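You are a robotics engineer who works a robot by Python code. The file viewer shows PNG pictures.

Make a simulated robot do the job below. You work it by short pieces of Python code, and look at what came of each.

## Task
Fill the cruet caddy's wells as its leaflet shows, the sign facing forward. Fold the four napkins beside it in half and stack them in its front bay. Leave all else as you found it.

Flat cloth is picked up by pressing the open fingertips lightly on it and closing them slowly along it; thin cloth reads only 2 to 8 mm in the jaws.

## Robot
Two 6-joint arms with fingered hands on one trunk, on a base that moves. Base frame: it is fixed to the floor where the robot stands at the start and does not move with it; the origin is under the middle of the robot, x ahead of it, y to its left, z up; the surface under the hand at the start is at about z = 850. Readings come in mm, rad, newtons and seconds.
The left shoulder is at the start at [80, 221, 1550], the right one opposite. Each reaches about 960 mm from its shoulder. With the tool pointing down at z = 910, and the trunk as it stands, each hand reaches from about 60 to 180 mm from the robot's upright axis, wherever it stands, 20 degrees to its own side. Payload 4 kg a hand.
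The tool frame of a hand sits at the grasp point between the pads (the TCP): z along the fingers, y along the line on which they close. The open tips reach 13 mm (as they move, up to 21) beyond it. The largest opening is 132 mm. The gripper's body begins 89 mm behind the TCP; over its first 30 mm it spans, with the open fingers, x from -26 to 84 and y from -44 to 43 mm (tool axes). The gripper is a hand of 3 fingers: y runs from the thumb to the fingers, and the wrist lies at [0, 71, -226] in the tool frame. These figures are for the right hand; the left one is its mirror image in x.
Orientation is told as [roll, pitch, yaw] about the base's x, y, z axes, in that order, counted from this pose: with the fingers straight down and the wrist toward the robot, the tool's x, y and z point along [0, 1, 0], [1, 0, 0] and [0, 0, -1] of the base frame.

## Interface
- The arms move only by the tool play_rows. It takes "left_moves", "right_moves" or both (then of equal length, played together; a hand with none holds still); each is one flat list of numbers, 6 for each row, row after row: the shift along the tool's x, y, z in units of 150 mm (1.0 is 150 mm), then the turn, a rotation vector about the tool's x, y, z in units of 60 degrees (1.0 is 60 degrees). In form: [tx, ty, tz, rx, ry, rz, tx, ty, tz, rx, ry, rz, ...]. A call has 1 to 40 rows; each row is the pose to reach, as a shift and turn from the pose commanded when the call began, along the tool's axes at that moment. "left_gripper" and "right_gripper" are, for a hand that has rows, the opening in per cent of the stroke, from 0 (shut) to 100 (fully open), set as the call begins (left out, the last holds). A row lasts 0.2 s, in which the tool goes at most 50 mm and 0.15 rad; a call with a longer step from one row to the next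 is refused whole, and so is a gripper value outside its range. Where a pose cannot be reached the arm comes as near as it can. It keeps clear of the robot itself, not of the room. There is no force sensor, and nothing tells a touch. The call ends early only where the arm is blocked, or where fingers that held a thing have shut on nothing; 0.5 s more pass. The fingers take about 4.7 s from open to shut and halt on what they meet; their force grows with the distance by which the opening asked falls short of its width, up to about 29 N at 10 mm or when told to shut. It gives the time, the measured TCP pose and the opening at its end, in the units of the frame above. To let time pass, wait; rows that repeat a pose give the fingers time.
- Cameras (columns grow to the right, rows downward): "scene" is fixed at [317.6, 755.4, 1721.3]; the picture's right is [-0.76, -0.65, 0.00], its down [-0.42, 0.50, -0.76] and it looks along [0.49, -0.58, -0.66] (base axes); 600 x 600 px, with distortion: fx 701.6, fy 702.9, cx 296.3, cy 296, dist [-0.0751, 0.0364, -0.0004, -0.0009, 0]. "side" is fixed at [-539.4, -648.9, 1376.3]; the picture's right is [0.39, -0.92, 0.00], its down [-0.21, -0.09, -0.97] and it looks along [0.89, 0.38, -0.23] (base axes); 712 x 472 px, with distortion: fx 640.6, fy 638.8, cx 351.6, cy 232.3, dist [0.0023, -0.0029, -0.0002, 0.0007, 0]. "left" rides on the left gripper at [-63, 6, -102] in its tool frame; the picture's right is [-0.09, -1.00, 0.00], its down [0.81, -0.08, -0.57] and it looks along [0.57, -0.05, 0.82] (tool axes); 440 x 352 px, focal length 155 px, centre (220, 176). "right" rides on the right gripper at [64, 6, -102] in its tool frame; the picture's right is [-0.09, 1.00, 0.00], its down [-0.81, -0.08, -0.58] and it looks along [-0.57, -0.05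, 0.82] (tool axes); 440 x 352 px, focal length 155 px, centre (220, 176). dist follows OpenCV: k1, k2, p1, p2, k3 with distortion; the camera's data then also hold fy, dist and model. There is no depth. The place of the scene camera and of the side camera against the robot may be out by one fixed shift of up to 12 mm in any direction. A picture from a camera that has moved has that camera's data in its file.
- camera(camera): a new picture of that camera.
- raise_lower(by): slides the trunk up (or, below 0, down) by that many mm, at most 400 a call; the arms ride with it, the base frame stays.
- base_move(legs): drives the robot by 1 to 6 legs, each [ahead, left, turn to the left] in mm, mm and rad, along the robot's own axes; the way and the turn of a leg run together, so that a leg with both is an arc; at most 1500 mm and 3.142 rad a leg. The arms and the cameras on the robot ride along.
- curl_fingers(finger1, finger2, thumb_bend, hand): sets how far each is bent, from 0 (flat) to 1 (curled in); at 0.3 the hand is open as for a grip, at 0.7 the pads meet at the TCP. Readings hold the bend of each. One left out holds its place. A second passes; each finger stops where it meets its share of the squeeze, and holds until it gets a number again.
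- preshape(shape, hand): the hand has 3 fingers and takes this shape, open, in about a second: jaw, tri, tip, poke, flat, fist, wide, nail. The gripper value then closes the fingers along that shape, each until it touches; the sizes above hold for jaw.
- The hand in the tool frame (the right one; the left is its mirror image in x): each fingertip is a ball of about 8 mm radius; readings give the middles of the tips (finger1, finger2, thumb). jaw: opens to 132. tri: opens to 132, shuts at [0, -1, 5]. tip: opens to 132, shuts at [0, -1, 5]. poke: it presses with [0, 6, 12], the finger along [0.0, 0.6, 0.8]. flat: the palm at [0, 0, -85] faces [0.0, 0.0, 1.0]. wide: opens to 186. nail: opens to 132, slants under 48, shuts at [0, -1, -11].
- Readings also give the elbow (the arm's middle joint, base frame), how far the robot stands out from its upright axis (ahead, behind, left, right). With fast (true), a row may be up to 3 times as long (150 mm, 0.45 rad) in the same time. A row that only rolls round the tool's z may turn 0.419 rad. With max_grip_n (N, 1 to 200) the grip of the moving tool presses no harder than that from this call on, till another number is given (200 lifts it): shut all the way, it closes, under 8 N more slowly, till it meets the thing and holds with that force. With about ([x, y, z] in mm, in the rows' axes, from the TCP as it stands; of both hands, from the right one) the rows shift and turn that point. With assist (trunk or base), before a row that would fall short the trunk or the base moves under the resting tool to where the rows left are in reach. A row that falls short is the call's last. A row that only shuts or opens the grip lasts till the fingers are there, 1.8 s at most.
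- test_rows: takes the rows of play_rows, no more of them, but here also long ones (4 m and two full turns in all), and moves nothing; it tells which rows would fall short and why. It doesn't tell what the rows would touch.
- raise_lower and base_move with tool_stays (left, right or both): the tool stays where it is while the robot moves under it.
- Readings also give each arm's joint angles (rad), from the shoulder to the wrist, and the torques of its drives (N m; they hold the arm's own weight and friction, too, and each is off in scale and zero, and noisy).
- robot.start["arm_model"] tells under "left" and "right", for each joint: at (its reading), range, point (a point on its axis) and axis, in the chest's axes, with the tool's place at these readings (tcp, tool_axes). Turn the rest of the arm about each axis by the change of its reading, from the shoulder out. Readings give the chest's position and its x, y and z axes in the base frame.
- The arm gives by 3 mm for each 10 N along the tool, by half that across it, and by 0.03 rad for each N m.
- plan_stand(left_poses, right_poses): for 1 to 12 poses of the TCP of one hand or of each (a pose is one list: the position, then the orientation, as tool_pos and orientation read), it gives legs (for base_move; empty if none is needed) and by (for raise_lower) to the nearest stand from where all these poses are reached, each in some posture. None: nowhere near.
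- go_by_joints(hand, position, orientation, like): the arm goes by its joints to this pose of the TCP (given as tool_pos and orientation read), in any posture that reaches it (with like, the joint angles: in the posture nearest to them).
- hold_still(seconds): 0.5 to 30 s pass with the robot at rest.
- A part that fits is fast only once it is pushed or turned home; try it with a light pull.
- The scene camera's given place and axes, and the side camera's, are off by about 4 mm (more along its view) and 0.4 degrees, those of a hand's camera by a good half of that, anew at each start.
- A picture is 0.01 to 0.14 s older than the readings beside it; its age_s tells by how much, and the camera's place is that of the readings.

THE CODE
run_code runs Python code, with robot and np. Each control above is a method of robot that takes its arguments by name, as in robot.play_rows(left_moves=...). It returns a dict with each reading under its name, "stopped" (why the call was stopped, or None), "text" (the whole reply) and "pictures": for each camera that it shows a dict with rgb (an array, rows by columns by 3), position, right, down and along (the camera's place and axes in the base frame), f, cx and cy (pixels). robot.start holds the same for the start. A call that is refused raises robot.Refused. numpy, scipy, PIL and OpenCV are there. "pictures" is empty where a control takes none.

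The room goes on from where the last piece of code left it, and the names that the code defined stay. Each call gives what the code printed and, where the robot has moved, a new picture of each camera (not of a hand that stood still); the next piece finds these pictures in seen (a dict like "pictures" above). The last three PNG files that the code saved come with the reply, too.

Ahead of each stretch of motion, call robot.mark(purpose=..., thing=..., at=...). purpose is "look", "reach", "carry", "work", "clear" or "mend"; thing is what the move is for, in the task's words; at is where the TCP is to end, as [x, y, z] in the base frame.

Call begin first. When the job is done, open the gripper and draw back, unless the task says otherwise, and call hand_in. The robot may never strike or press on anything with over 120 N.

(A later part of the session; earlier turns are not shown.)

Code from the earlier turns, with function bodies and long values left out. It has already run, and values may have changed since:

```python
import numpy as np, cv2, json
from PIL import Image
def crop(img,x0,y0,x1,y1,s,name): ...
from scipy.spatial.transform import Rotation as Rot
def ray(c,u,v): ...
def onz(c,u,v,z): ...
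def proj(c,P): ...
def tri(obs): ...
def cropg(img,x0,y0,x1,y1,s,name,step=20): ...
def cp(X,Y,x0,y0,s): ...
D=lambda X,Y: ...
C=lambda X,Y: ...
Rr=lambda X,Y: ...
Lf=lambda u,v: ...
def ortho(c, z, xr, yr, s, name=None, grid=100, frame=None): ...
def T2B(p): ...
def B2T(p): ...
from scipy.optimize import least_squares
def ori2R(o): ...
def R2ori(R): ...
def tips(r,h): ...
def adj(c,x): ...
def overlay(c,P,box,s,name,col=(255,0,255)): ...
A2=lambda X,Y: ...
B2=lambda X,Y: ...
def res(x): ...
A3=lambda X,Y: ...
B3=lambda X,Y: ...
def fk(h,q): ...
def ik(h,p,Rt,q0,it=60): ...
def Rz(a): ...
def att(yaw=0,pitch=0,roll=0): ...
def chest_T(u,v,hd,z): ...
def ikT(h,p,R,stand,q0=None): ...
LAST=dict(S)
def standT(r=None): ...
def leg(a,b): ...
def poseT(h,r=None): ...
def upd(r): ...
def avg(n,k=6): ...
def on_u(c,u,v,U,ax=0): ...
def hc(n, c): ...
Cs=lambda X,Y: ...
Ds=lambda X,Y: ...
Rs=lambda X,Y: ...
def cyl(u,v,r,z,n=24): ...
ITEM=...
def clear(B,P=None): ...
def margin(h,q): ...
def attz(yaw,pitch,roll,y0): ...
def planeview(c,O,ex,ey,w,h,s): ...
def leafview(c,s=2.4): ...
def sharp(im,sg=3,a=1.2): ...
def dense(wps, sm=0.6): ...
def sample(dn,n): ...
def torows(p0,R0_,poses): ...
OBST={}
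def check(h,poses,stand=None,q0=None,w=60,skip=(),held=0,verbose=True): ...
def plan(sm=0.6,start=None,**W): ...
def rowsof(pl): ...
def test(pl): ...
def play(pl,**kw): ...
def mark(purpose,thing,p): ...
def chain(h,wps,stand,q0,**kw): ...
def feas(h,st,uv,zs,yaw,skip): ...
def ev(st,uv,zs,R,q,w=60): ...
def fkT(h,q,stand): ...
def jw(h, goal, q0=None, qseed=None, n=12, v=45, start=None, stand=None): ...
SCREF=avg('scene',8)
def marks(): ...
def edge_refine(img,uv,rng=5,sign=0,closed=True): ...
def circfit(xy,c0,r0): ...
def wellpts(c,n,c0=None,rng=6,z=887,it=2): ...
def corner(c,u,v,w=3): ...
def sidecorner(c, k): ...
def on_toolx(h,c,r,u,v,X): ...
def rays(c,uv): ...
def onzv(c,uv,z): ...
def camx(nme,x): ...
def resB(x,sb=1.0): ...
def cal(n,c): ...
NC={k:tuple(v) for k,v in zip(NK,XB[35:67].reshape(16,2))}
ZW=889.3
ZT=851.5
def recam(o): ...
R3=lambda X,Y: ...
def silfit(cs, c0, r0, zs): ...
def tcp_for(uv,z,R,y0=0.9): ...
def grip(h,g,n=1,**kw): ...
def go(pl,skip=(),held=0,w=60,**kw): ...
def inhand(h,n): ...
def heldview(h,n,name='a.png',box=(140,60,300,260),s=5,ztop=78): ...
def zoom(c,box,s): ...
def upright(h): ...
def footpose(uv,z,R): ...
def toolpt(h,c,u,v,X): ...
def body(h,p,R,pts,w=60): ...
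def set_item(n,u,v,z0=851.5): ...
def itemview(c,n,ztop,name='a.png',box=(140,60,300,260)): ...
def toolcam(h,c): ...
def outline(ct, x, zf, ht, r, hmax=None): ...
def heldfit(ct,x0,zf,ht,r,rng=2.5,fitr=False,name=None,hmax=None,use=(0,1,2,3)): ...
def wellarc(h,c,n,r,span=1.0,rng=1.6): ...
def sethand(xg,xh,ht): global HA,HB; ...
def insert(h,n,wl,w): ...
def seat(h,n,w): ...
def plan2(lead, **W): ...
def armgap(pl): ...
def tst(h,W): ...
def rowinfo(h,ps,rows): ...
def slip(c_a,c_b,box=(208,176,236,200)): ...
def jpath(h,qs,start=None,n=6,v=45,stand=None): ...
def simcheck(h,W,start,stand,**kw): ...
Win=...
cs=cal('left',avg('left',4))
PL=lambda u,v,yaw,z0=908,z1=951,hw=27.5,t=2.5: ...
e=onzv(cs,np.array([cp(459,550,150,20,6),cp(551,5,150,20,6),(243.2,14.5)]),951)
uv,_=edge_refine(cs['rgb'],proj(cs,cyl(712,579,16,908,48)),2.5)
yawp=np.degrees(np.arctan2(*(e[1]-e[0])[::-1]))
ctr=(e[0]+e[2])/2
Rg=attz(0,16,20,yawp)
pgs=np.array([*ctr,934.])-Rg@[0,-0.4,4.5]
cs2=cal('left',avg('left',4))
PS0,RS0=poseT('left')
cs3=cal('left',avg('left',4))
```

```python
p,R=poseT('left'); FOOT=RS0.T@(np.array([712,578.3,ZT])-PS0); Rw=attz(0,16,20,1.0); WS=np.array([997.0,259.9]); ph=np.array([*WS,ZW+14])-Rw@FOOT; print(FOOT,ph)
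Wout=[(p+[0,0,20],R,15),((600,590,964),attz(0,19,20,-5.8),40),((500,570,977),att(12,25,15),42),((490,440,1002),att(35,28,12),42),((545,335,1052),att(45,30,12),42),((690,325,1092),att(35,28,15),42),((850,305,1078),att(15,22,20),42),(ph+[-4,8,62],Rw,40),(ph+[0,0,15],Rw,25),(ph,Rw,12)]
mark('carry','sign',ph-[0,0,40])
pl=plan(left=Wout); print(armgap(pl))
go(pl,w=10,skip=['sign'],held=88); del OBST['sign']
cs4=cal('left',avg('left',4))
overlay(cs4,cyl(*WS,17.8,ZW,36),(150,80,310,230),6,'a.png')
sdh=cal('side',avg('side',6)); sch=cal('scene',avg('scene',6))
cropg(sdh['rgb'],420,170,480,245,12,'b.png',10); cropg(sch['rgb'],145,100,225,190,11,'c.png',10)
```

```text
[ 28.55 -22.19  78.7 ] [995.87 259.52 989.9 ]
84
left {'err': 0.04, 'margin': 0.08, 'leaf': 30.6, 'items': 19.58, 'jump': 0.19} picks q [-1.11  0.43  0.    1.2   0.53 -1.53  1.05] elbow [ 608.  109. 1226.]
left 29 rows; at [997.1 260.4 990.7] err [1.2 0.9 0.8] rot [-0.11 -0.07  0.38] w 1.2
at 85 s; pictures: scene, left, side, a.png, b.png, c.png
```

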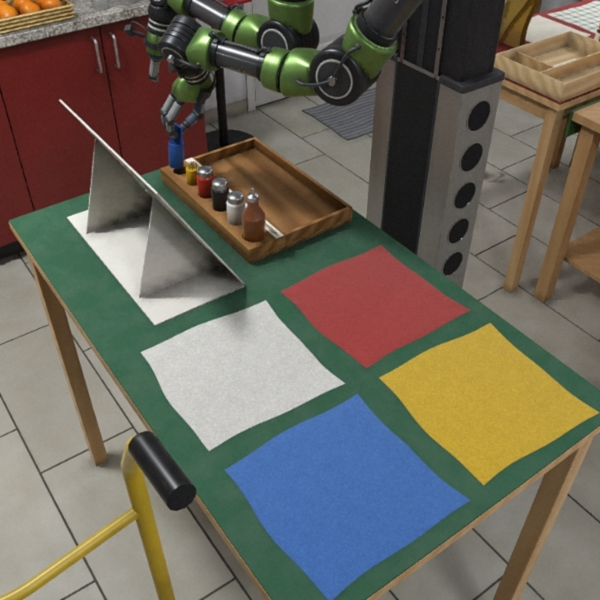

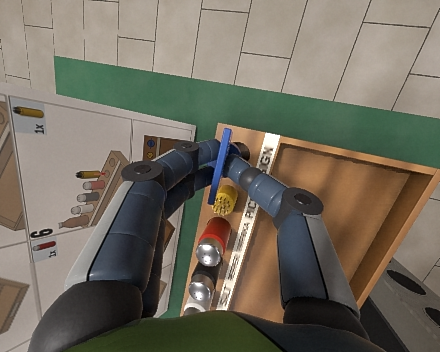

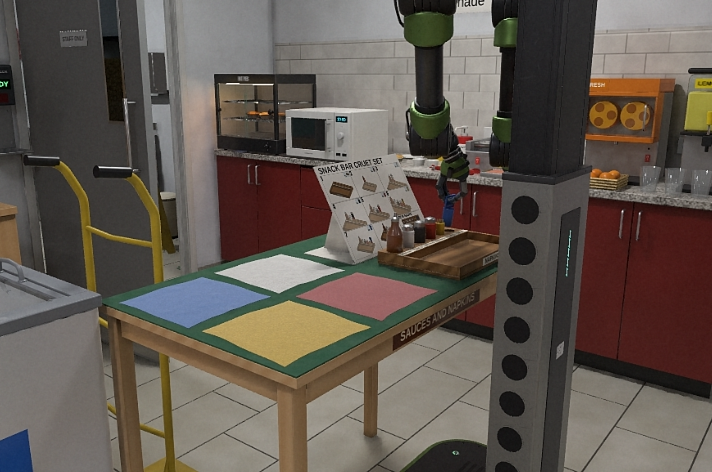

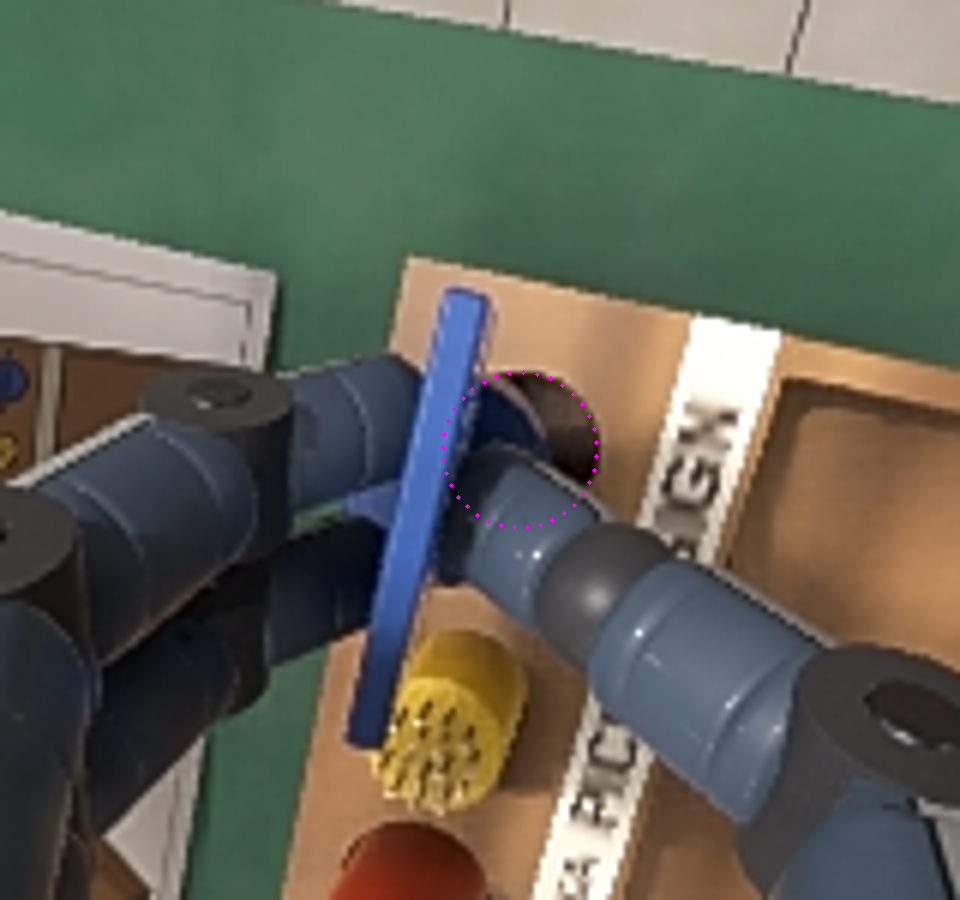

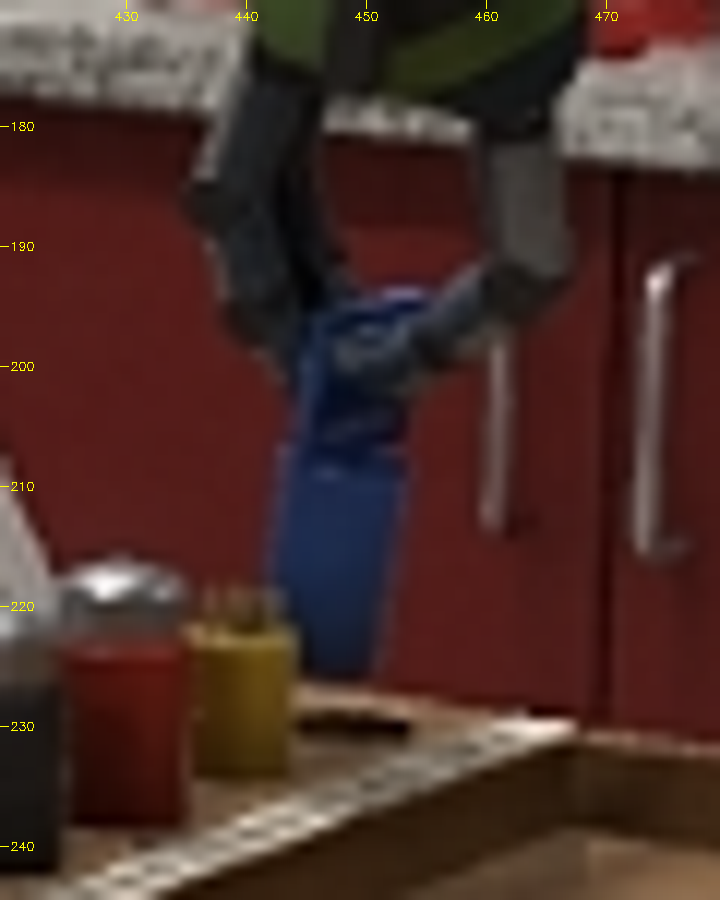

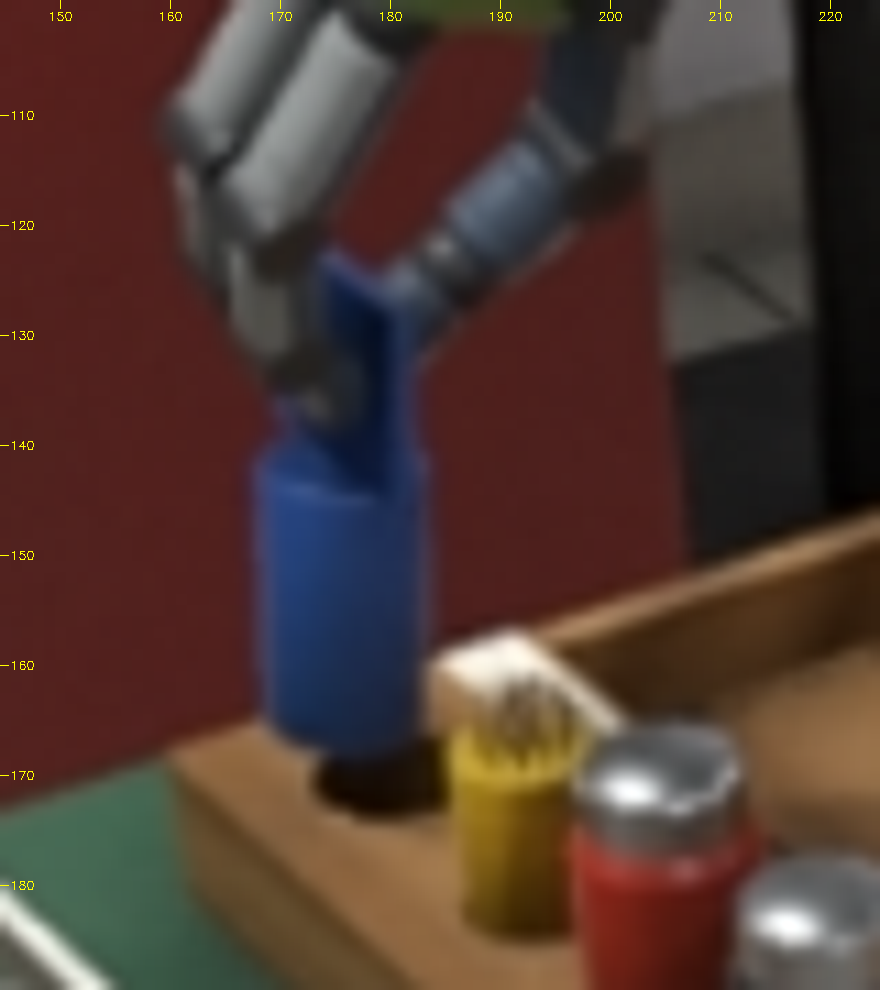

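```python
def signcurves(c,F,Rs,hand):
    o=Rs.T@(B2T(c['position'])-F); a0=np.arctan2(o[1],o[0]); D=np.hypot(*o[:2]); r=16.1; ring=lambda a,z:np.c_[r*np.cos(a),r*np.sin(a),np.broadcast_to(z,a.shape)]
    if hand:
        t=np.linspace(-23,23,16); s=np.linspace(-1.4,1.4,4)
        Cv=[np.c_[t,0*t+2.25,0*t+99.5],np.c_[t,0*t-2.25,0*t+99.5],np.c_[0*s+26.3,s,0*s+99.5],np.c_[0*s-26.3,s,0*s+99.5],ring(np.radians(np.linspace(-72,-22,9)),56.5)]
    else:
        be=np.arccos(r/D); z=np.linspace(4,52,13)
        Cv=[ring(np.full(13,a0+be),z),ring(np.full(13,a0-be),z)]
    return [T2B(F+P@Rs.T) for P in Cv]
def curveres(c,Ps,Es):
    out=[]
    for P,e in zip(Ps,Es):
        if len(e)==0: continue
        uv=proj(c,P); a,b=uv[:-1],uv[1:]; m=(a+b)/2; n=np.stack([(b-a)[:,1],-(b-a)[:,0]],1); n/=np.linalg.norm(n,axis=1)[:,None]
        i=np.argmin(np.linalg.norm(e[:,None]-m[None],axis=2),1); out.append(np.sum((e-m[i])*n[i],1))
    return np.concatenate(out)
def signfit(views,G0,R0s):
    # G0: the pinch point on the plate (82.5 above the foot)
    x=np.zeros(6); pose=lambda x:(lambda Rs:(G0+x[:3]-Rs@[0,0,82.5],Rs))(Rot.from_rotvec(x[3:]/100).as_matrix()@R0s)
    for it in range(3):
        E=[[edge_refine(c['rgb'],proj(c,P),1.8 if it==0 else 1.2,closed=False)[0] for P in signcurves(c,*pose(x),hd)] for c,hd in views]
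        so=least_squares(lambda y:np.concatenate([y/np.array([1,2,0.7,5,2,4])]+[curveres(c,signcurves(c,*pose(y),hd),e)/0.35 for (c,hd),e in zip(views,E)]),x,loss='cauchy'); x=so.x
    F,Rs=pose(x); print('foot',F.round(1),'axis tilt',np.degrees(Rs[:2,2]).round(1),'yaw',round(np.degrees(np.arctan2(Rs[1,0],Rs[0,0])),1)); return F,Rs
F0,Rs0=signfit([(cs2,1)],np.array([712.1,578.4,934]),Rz(np.radians(yawp)))
# local shift of the fixed cameras, from the sign as it stood and from the picks holder now
print('picks by fixed cams',silfit([sch,sdh],(936.6,260),15,np.linspace(893,920,10)), 'well by scene',wellpts(cal('scene',SCREF),'sign',z=ZW,rng=2)[1])
p,R=poseT('left'); G=p+R@(RS0.T@(np.array([712.1,578.4,934])-PS0))+[0,-0.5,0]; Rs=Rot.from_rotvec([np.radians(7),0,0]).as_matrix()@Rz(np.radians(-2.2))@R@RS0.T@Rz(np.radians(yawp))
F1,Rs1=signfit([(cs4,1)],G,Rs); F2,Rs2=signfit([(cs4,1),(sdh,0),(sch,0)],G,Rs)
ims=[overlay(c,np.vstack(signcurves(c,F2,Rs2,hd)),box,s,None) for c,hd,box,s in [(cs4,1,(195,120,255,210),8),(sdh,0,(430,185,470,245),12),(sch,0,(160,115,200,175),12)]]
Image.fromarray(np.hstack(ims)).save('a.png')
```

```text
foot [712.2 575.4 852.8] axis tilt [0.1 1.7] yaw -5.7
picks by fixed cams (array([937.49, 259.35,  14.16]), 1.45) well by scene [994.08 260.66  17.37]
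foot [996.9 268.9 907.2] axis tilt [ 1.3 -6.4] yaw -0.3
foot [995.6 272.  907.3] axis tilt [ 2.1 -8.2] yaw -0.1
at 85 s; pictures: a.png
```

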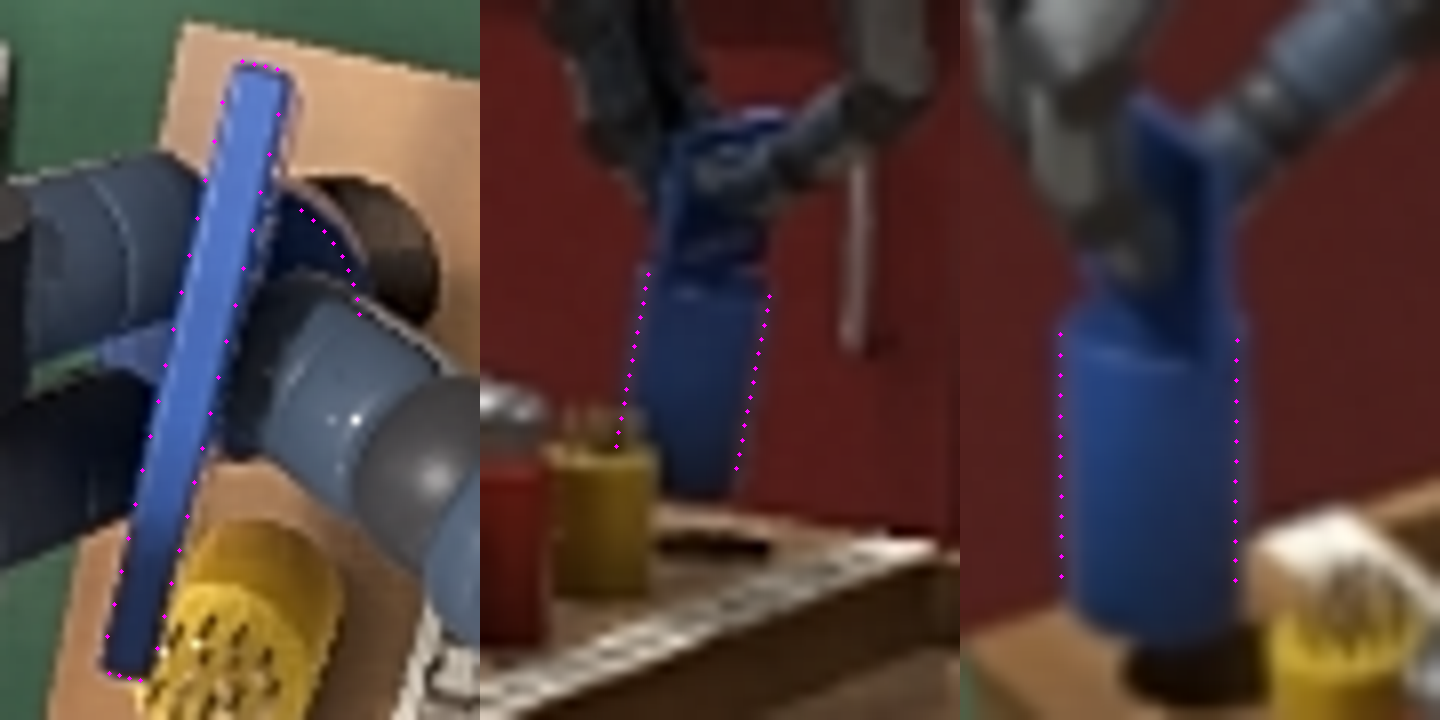

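```python
p,R=poseT('left'); Fw=np.array([997.0,271.8,906.0]); ax=np.array([np.radians(0.8),np.sin(np.radians(-8.15)),1]); ax[2]=np.sqrt(1-ax[0]**2-ax[1]**2)
HB=R.T@(Fw-p); HA=R.T@ax; Ru=upright('left'); print(HB,HA)
go(plan(sm=0.4,left=[(footpose(WS,895,Ru),Ru,8)]),w=10)
cs5=cal('left',avg('left',4)); sdh=cal('side',avg('side',6)); sch=cal('scene',avg('scene',6))
p,R=poseT('left'); F=p+R@HB; print(F,R@HA)
F1,Rs1=signfit([(cs5,1)],F+(R@HA)*82.5,np.eye(3)); F2,Rs2=signfit([(cs5,1),(sdh,0),(sch,0)],F+(R@HA)*82.5,np.eye(3))
A=overlay(cs5,cyl(*F[:2],16.1,F[2],36),(195,120,255,210),8,None)
for u,v in proj(cs5,cyl(*WS,17.8,ZW,36)): cv2.circle(A,(int((u-195+.5)*8),int((v-120+.5)*8)),2,(0,255,255),-1)
ims=[A]+[overlay(c,np.vstack(signcurves(c,F2,Rs2,hd)),box,s,None) for c,hd,box,s in [(sdh,0,(430,185,470,245),12),(sch,0,(160,120,200,180),12)]]
Image.fromarray(np.hstack(ims)).save('a.png'); Image.fromarray(zoom(cs5,(215,132,260,177),20)).save('b.png')
```

```text
[ 28.87 -10.81  79.71] [-0.35  0.12 -0.93]
left {'err': 0.03, 'margin': 0.46, 'leaf': 102.33, 'items': 44.31, 'jump': 0.03} picks q [-1.05  0.48  0.    1.09  0.67 -1.54  1.01] elbow [ 615.  125. 1235.]
left 6 rows; at [996.3 261.  981.6] err [0.4 0.4 1.1] rot [-0.02  0.09  0.05] w 1.4
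[997.28 260.28 896.14] [0. 0. 1.]
foot [998.1 258.4 897.9] axis tilt [-0.1  0.9] yaw -2.1
foot [996.9 262.5 897.6] axis tilt [ 0.6 -1.4] yaw -2.1
at 87 s; pictures: scene, left, side, a.png, b.png
```

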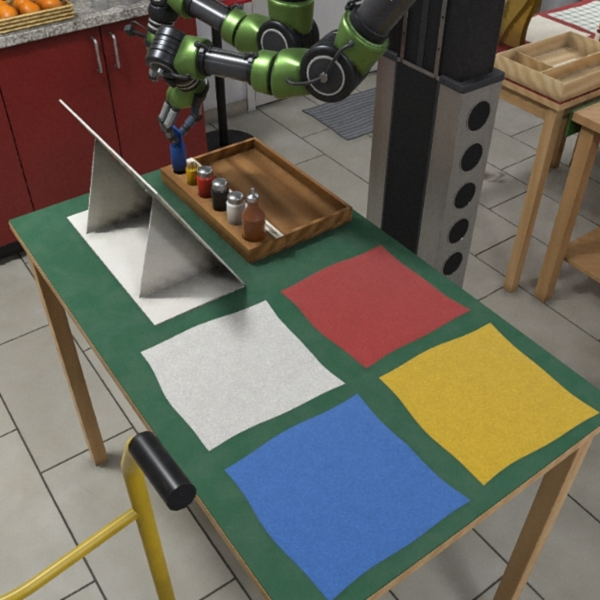

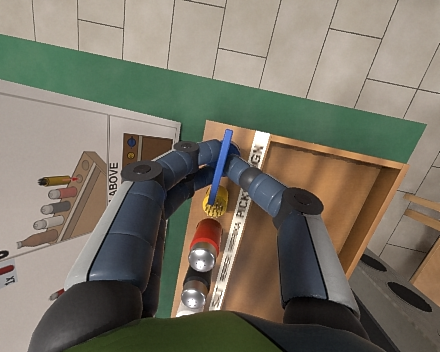

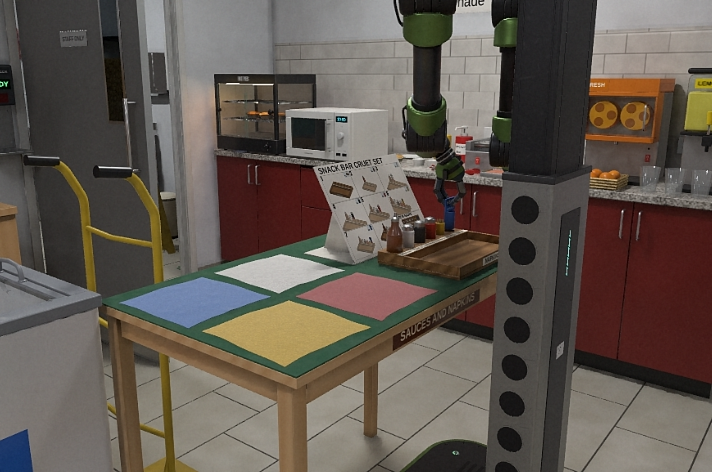

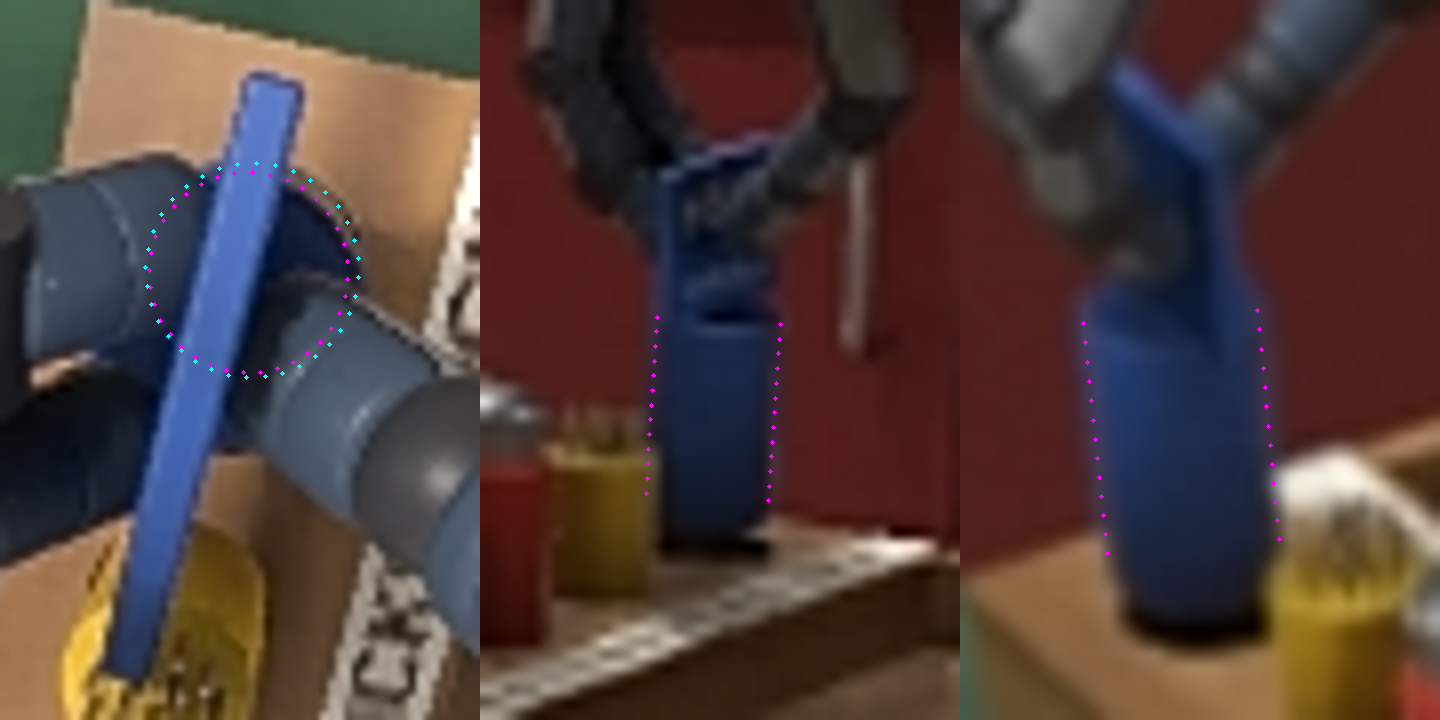

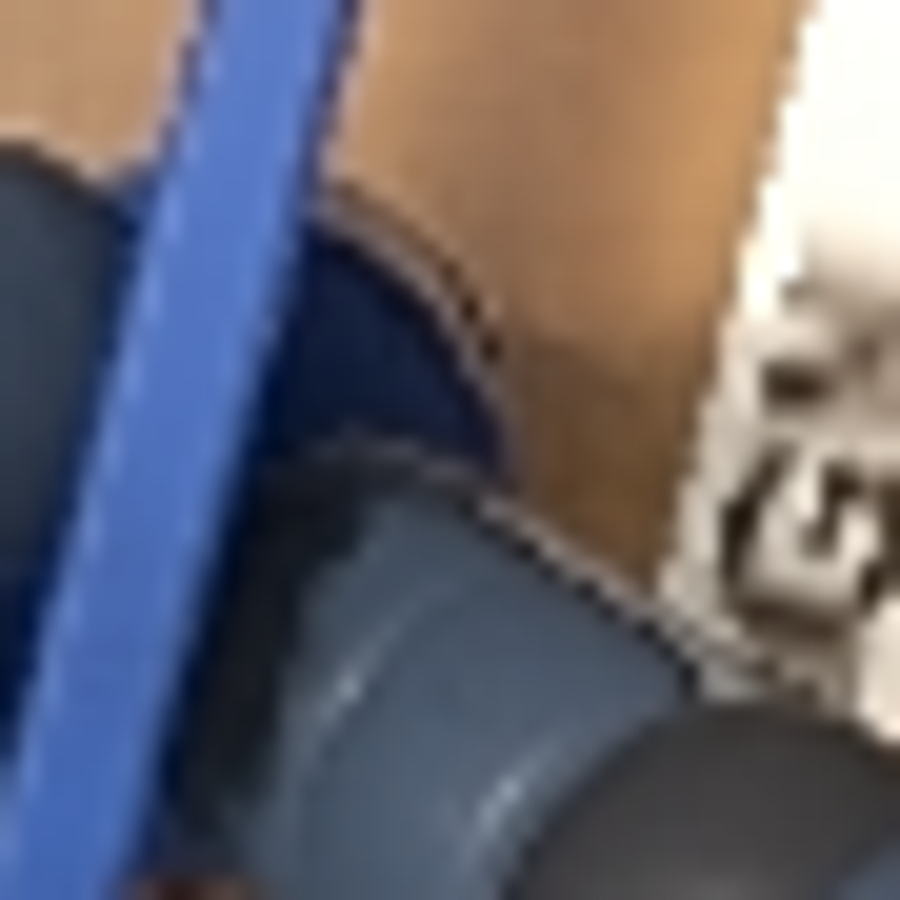

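```python
p,R=poseT('left'); ax=np.array([0.003,-0.018,1]); ax/=np.linalg.norm(ax)
HB=R.T@(np.array([997.7,261.6,897.0])-p); HA=R.T@ax; Ru=Rz(np.radians(2))@upright('left')
go(plan(sm=0.4,left=[(footpose(WS,893.5,Ru),Ru,8),(footpose(WS,884,Ru),Ru,6)]),w=10)
cs6=cal('left',avg('left',4)); sdh=cal('side',avg('side',4)); sch=cal('scene',avg('scene',4))
p,R=poseT('left'); F=p+R@HB; print(F,LAST['left_width'])
F1,Rs1=signfit([(cs6,1)],F+(R@HA)*82.5,np.eye(3)); F2,Rs2=signfit([(cs6,1),(sdh,0),(sch,0)],F+(R@HA)*82.5,np.eye(3))
Image.fromarray(np.hstack([zoom(cs6,(195,120,255,210),8),zoom(sdh,(430,185,470,245),12),zoom(sch,(160,120,200,180),12)])).save('a.png')
```

```text
left {'err': 0.03, 'margin': 0.47, 'leaf': 96.39, 'items': 36.27, 'jump': 0.02} picks q [-1.05  0.48  0.    1.06  0.68 -1.5   1.02] elbow [ 615.  126. 1235.]
left 4 rows; at [994.7 260.8 967.7] err [-0.6  0.  -0.9] rot [ 0.1   0.18 -0.38] w 1.4
[996.12 260.07 883.1 ] 1.4
foot [997.7 257.8 884. ] axis tilt [-0.8  1.3] yaw -0.6
foot [998.9 259.8 884.3] axis tilt [-1.5  0.1] yaw -0.6
at 88 s; pictures: scene, left, side, a.png
```

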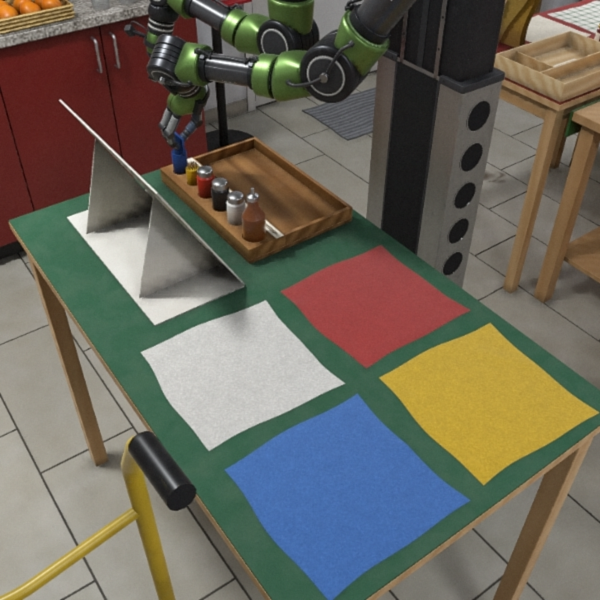

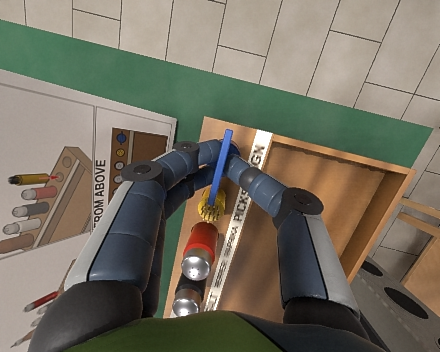

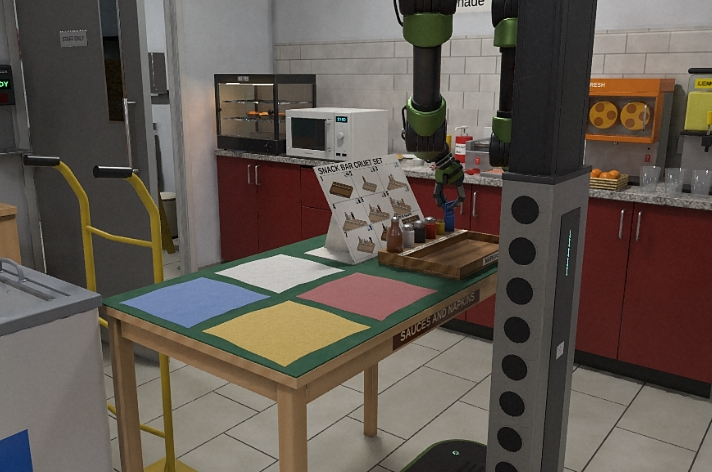

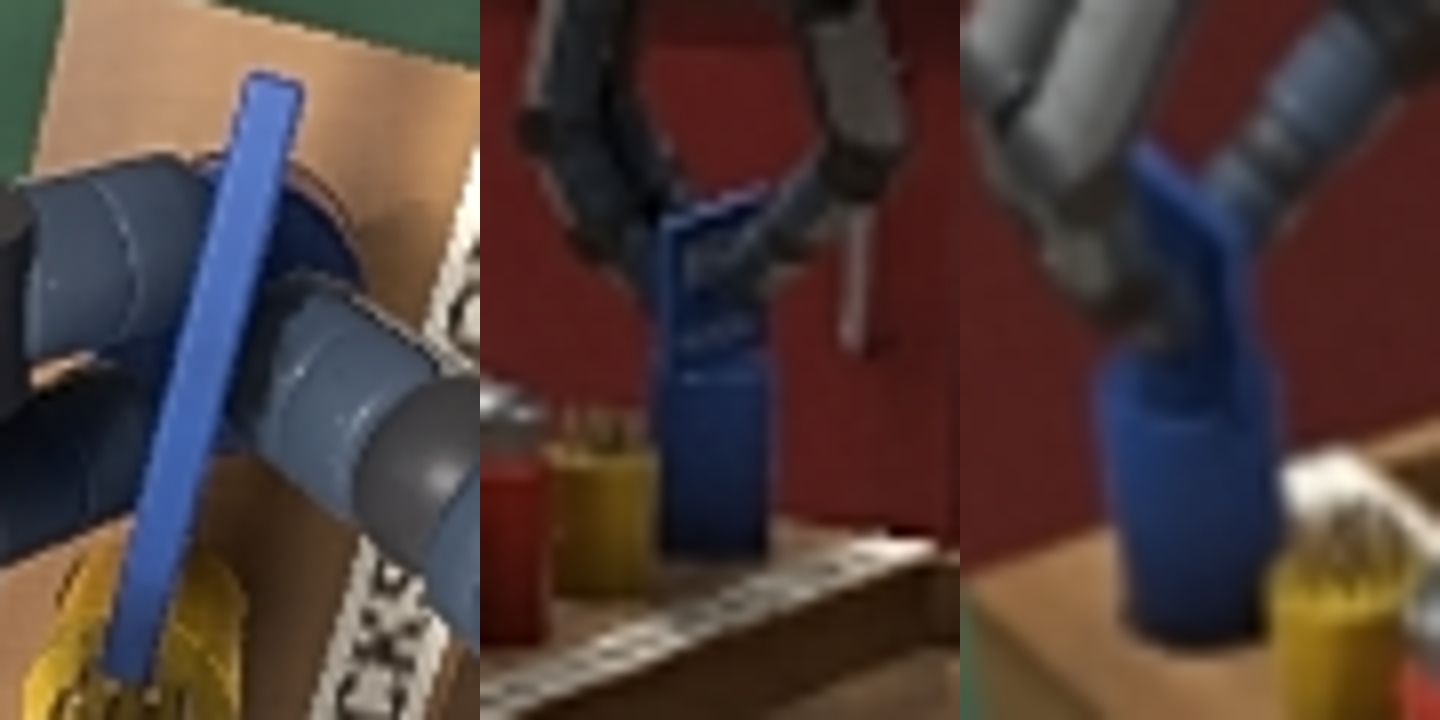

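```python
p,R=poseT('left')
go(plan(sm=0.4,left=[(p+[0.8,0,-22.3],R,7)]),w=10)
cs7=cal('left',avg('left',3)); p,R=poseT('left'); F=p+R@HB; print(F)
F1,Rs1=signfit([(cs7,1)],F+(R@HA)*82.5,np.eye(3))
Image.fromarray(np.hstack([zoom(cs7,(195,120,255,210),8),zoom(avg('side',3),(430,185,470,245),12),zoom(avg('scene',3),(160,120,200,180),12)])).save('a.png')
```

```text
left {'err': 0.02, 'margin': 0.51, 'leaf': 84.79, 'items': 27.58, 'jump': 0.03} picks q [-1.05  0.5   0.    0.96  0.69 -1.44  0.96] elbow [ 620.  129. 1239.]
left 5 rows; at [996.4 260.4 948.6] err [ 0.9 -0.4  3.2] rot [ 0.16 -0.26 -0.03] w 1.5
[998.26 259.92 864.01]
foot [997.8 256.9 865.7] axis tilt [0.4 1.6] yaw -0.7
at 89 s; pictures: scene, left, side, a.png
```

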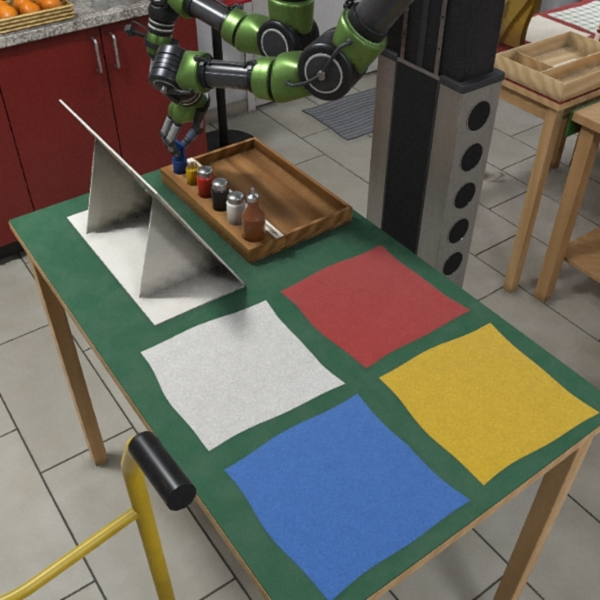

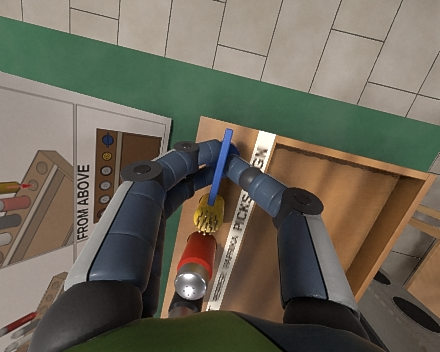

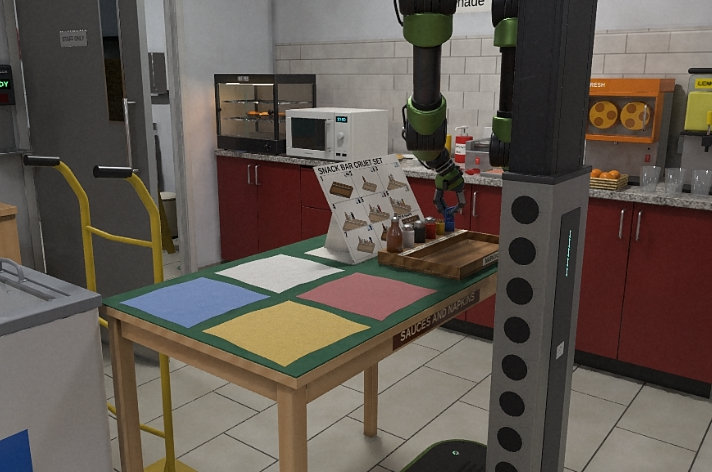

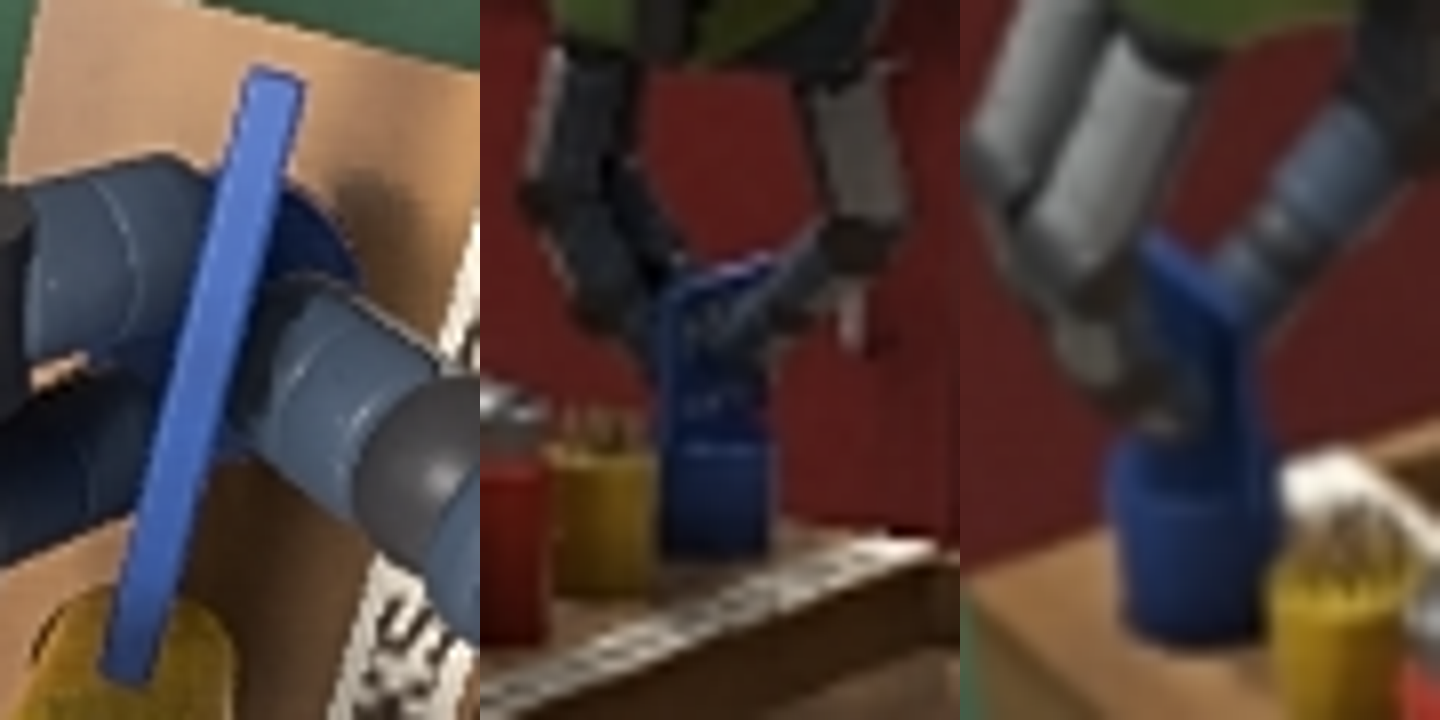

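```python
mark('clear','sign',(975,215,1040))
grip('left',38)
p,R=poseT('left'); set_item('sign',997,260,863.3)
go(plan(left=[(p+[-3,-2,50],R,25),((975,215,1040),att(0,15,10),40)]),w=50)
NAP={}
for k,n in zip('rywb',['red','yellow','white','blue']):
    P={s:np.array(NC[k+s]) for s in ['--','+-','++','-+']}; d=(P['+-']-P['--'])+(P['++']-P['-+']); e=(P['-+']-P['--'])+(P['++']-P['+-'])
    NAP[n]=(np.mean(list(P.values()),0),np.degrees(np.arctan2(d[1],d[0])+np.arctan2(-e[0],e[1]))/2,np.linalg.norm(d)/2,np.linalg.norm(e)/2); print(n,NAP[n])
for sz in (1550,1480):
  for nme,su,v,z,pit in [('front',427,165,862,0),('front up',427,130,1040,0),('back',427,459,862,0),('back up',427,459,1010,0),('bay a',844,195,985,0),('bay b',844,70,900,25)]:
    st=(su,-260,90,sz)
    ql,el,pl_=ikT('left',(su-90,v,z),att(180,pit),st,q0=[-.3,0,0,1.6,.3,-.8,-2.7]); qr,er,pr_=ikT('right',(su+90,v,z),att(180,pit),st,q0=[-.3,0,0,1.6,-.3,-.8,-2.7])
    print(sz,nme,ql,round(el),qr,round(er),pl_[3].round())
```

```text
left width 49.8 [[-12.1, 32.9, 5.0], [12.3, 32.6, 5.7], [-0.5, -34.4, 4.1]] [0.55, 0.55, 0.55] [995.4 260.3 945.6]
left {'err': 0.03, 'margin': 0.21, 'leaf': 77.28, 'items': 21.98, 'jump': 0.1} sign q [-1.19  0.45  0.    1.36  0.48 -1.8   1.26] elbow [ 618.   96. 1228.]
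left 6 rows; at [ 974.7  215.8 1040.2] err [-0.3  0.8  0.2] rot [-0.14 -0.25  0.43] w 50.2
red (array([427.48, 164.95]), np.float64(0.6840298021271053), np.float64(249.16540976486218), np.float64(251.25160426360122))
yellow (array([142.92, 165.11]), np.float64(-3.414372005763445), np.float64(248.44995182594954), np.float64(251.49293074928354))
white (array([427.75, 459.11]), np.float64(-2.461092251579903), np.float64(248.95562483149578), np.float64(251.70850227483544))
blue (array([143.64, 459.11]), np.float64(0.5883693371995543), np.float64(248.03801236433324), np.float64(250.7618562638487))
1550 front [-0.45 -0.19  0.    1.61 -0.39 -0.82 -2.51] 0 [-0.45 -0.19  0.    1.61 -0.39 -0.82 -2.51] 0 [ 192. -205. 1175.]
1550 front up [-0.51 -0.27  0.    2.2  -0.33 -1.32 -2.65] 0 [-0.51 -0.27  0.    2.2  -0.33 -1.32 -2.65] 0 [ 176. -232. 1179.]
1550 back [-0.23  0.88  0.    0.03 -0.36 -0.25 -2.63] 32 [-0.23  0.88  0.    0.03 -0.36 -0.25 -2.63] 32 [ 277.  128. 1341.]
1550 back up [-0.23  0.58  0.    1.04 -0.18 -0.94 -2.86] 0 [-0.23  0.58  0.    1.03 -0.18 -0.94 -2.86] 0 [ 260.   54. 1258.]
1550 bay a [-0.41 -0.14  0.    1.92 -0.28 -1.15 -2.7 ] 0 [-0.41 -0.14  0.    1.92 -0.28 -1.15 -2.7 ] 0 [ 618. -190. 1174.]
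1550 bay b [-0.99 -0.54  0.    1.82 -1.23 -0.93 -1.53] 0 [-0.99 -0.54  0.    1.82 -1.23 -0.93 -1.53] 0 [ 490. -265. 1209.]
1480 front [-0.45 -0.22  0.    1.84 -0.34 -1.01 -2.6 ] 0 [-0.45 -0.21  0.    1.84 -0.34 -1.01 -2.6 ] 0 [ 188. -215. 1106.]
1480 front up [-0.51 -0.19  0.    2.36 -0.31 -1.54 -2.73] 0 [-0.51 -0.19  0.    2.36 -0.32 -1.54 -2.73] 0 [ 189. -207. 1105.]
1480 back [-0.23  0.65  0.    0.68 -0.24 -0.66 -2.78] 0 [-0.23  0.65  0.    0.68 -0.24 -0.66 -2.78] 0 [ 264.   73. 1205.]
1480 back up [-0.23  0.59  0.    1.23 -0.16 -1.13 -2.9 ] 0 [-0.23  0.59  0.    1.22 -0.16 -1.13 -2.9 ] 0 [ 260.   56. 1190.]
1480 bay a [-0.41 -0.1   0.    2.09 -0.26 -1.35 -2.76] 0 [-0.41 -0.1   0.    2.09 -0.26 -1.35 -2.76] 0 [ 624. -176. 1104.]
1480 bay b [-0.98 -0.6   0.    2.06 -1.11 -1.   -1.74] 0 [-0.98 -0.6   0.    2.06 -1.11 -1.   -1.74] 0 [ 474. -276. 1148.]
at 92 s; pictures: scene, left, side
```

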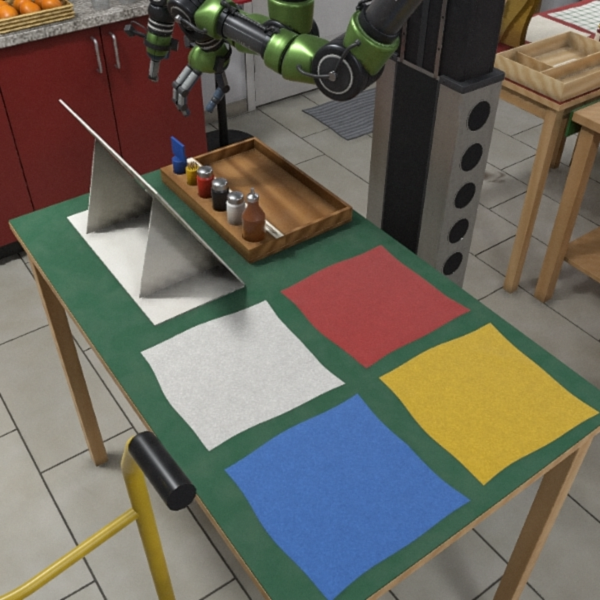

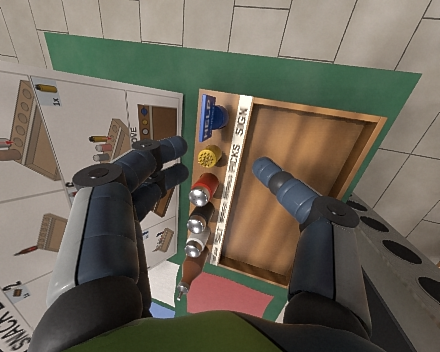

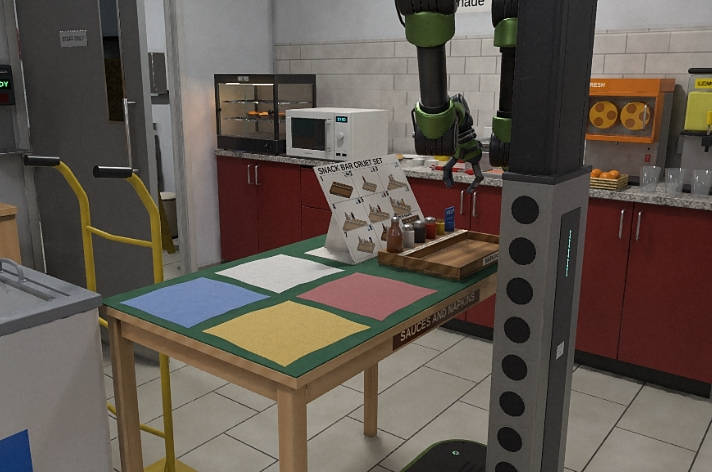

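```python
CB=cal('left',avg('left',4)); SCREF2=cal('scene',avg('scene',8))
def rect(u0,u1,v0,v1,z,n=14):
    t=np.linspace(0,1,n); return T2B(np.vstack([np.c_[u0+(u1-u0)*t,0*t+v,0*t+z] for v in (v0,v1)]+[np.c_[0*t+u,v0+(v1-v0)*t,0*t+z] for u in (u0,u1)]))
A=overlay(CB,rect(660.5,1028.5,43,209,888.5),(190,80,400,300),5,None)
for u,v in proj(CB,rect(660.5,1028.5,43,209,860)): cv2.circle(A,(int((u-190+.5)*5),int((v-80+.5)*5)),2,(0,255,255),-1)
Image.fromarray(A).save('a.png')
A=overlay(SCREF2,rect(660.5,1028.5,43,209,888.5),(170,130,360,265),6,None)
for u,v in proj(SCREF2,rect(660.5,1028.5,43,209,860)): cv2.circle(A,(int((u-170+.5)*6),int((v-130+.5)*6)),2,(0,255,255),-1)
Image.fromarray(A).save('b.png')
SN=(427,-275,90,1549.6); shift=np.array([SN[0]-standT()[0],SN[1]-standT()[1],0])
stl=(poseT('left')[0]+shift,poseT('left')[1]); str_=(poseT('right')[0]+shift,poseT('right')[1])
def pair(c,yaw,z,pit=0,half=90):
    d=Rz(np.radians(yaw))@[half,0,0]; R=Rz(np.radians(yaw))@att(180,pit); c=np.array([*c,z])
    return {'left':(c-d,R),'right':(c+d,R)}
G=pair(*NAP['red'][:2],965); W={}
for h,s0 in [('left',stl),('right',str_)]:
    qg=ikT(h,*G[h],SN,q0=[-.45,-.2,0,1.9,-.35,-1.1,-2.6])[0]; print(h,qg,LAST[h+'_joint angles'])
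    qa=np.array(LAST[h+'_joint angles'])
    mid=(qa+qg)/2+([0,0.0,0,0.15,0,0,0] if h=='left' else [0.15,0.12,0,0.1,0,0,0])
    W[h]=jpath(h,[mid,qg],start=s0,stand=SN,n=10); print(np.array([w[0] for w in W[h]]).round()[::2].tolist())
pl=plan(start={'left':stl,'right':str_},**W); print(len(pl['left']))
for h in pl: check(h,pl[h],stand=SN,w=50)
```

```text
left [-0.43 -0.18  0.    1.91 -0.31 -1.1  -2.64] [-1.185, 0.438, 0.0, 1.381, 0.485, -1.798, 1.269]
[[750.0, 28.0, 1043.0], [753.0, 76.0, 1057.0], [745.0, 112.0, 1076.0], [726.0, 136.0, 1095.0], [696.0, 150.0, 1107.0], [655.0, 156.0, 1095.0], [602.0, 158.0, 1061.0], [538.0, 159.0, 1025.0], [463.0, 161.0, 993.0], [380.0, 163.0, 971.0]]
right [-0.42 -0.18  0.    1.9  -0.29 -1.09 -2.68] [1.246, -0.054, 0.0, 1.861, 0.202, -1.602, 1.005]
[[1099.0, -33.0, 1017.0], [1097.0, 59.0, 1052.0], [1064.0, 149.0, 1086.0], [1006.0, 226.0, 1114.0], [930.0, 284.0, 1133.0], [829.0, 315.0, 1120.0], [717.0, 309.0, 1079.0], [627.0, 275.0, 1038.0], [566.0, 229.0, 1002.0], [529.0, 184.0, 974.0]]
41
left {'err': 0.04, 'margin': 0.22, 'leaf': 214.6, 'items': 113.94, 'jump': 0.11} vinegar q [-0.43 -0.18  0.    1.91 -0.31 -1.1  -2.64] elbow [ 194. -219. 1174.]
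right {'err': 0.0, 'margin': 0.32, 'leaf': 115.26, 'items': 34.6, 'jump': 0.1} vinegar q [-0.42 -0.18  0.    1.9  -0.29 -1.09 -2.68] elbow [ 660. -218. 1174.]
at 92 s; pictures: a.png, b.png
```

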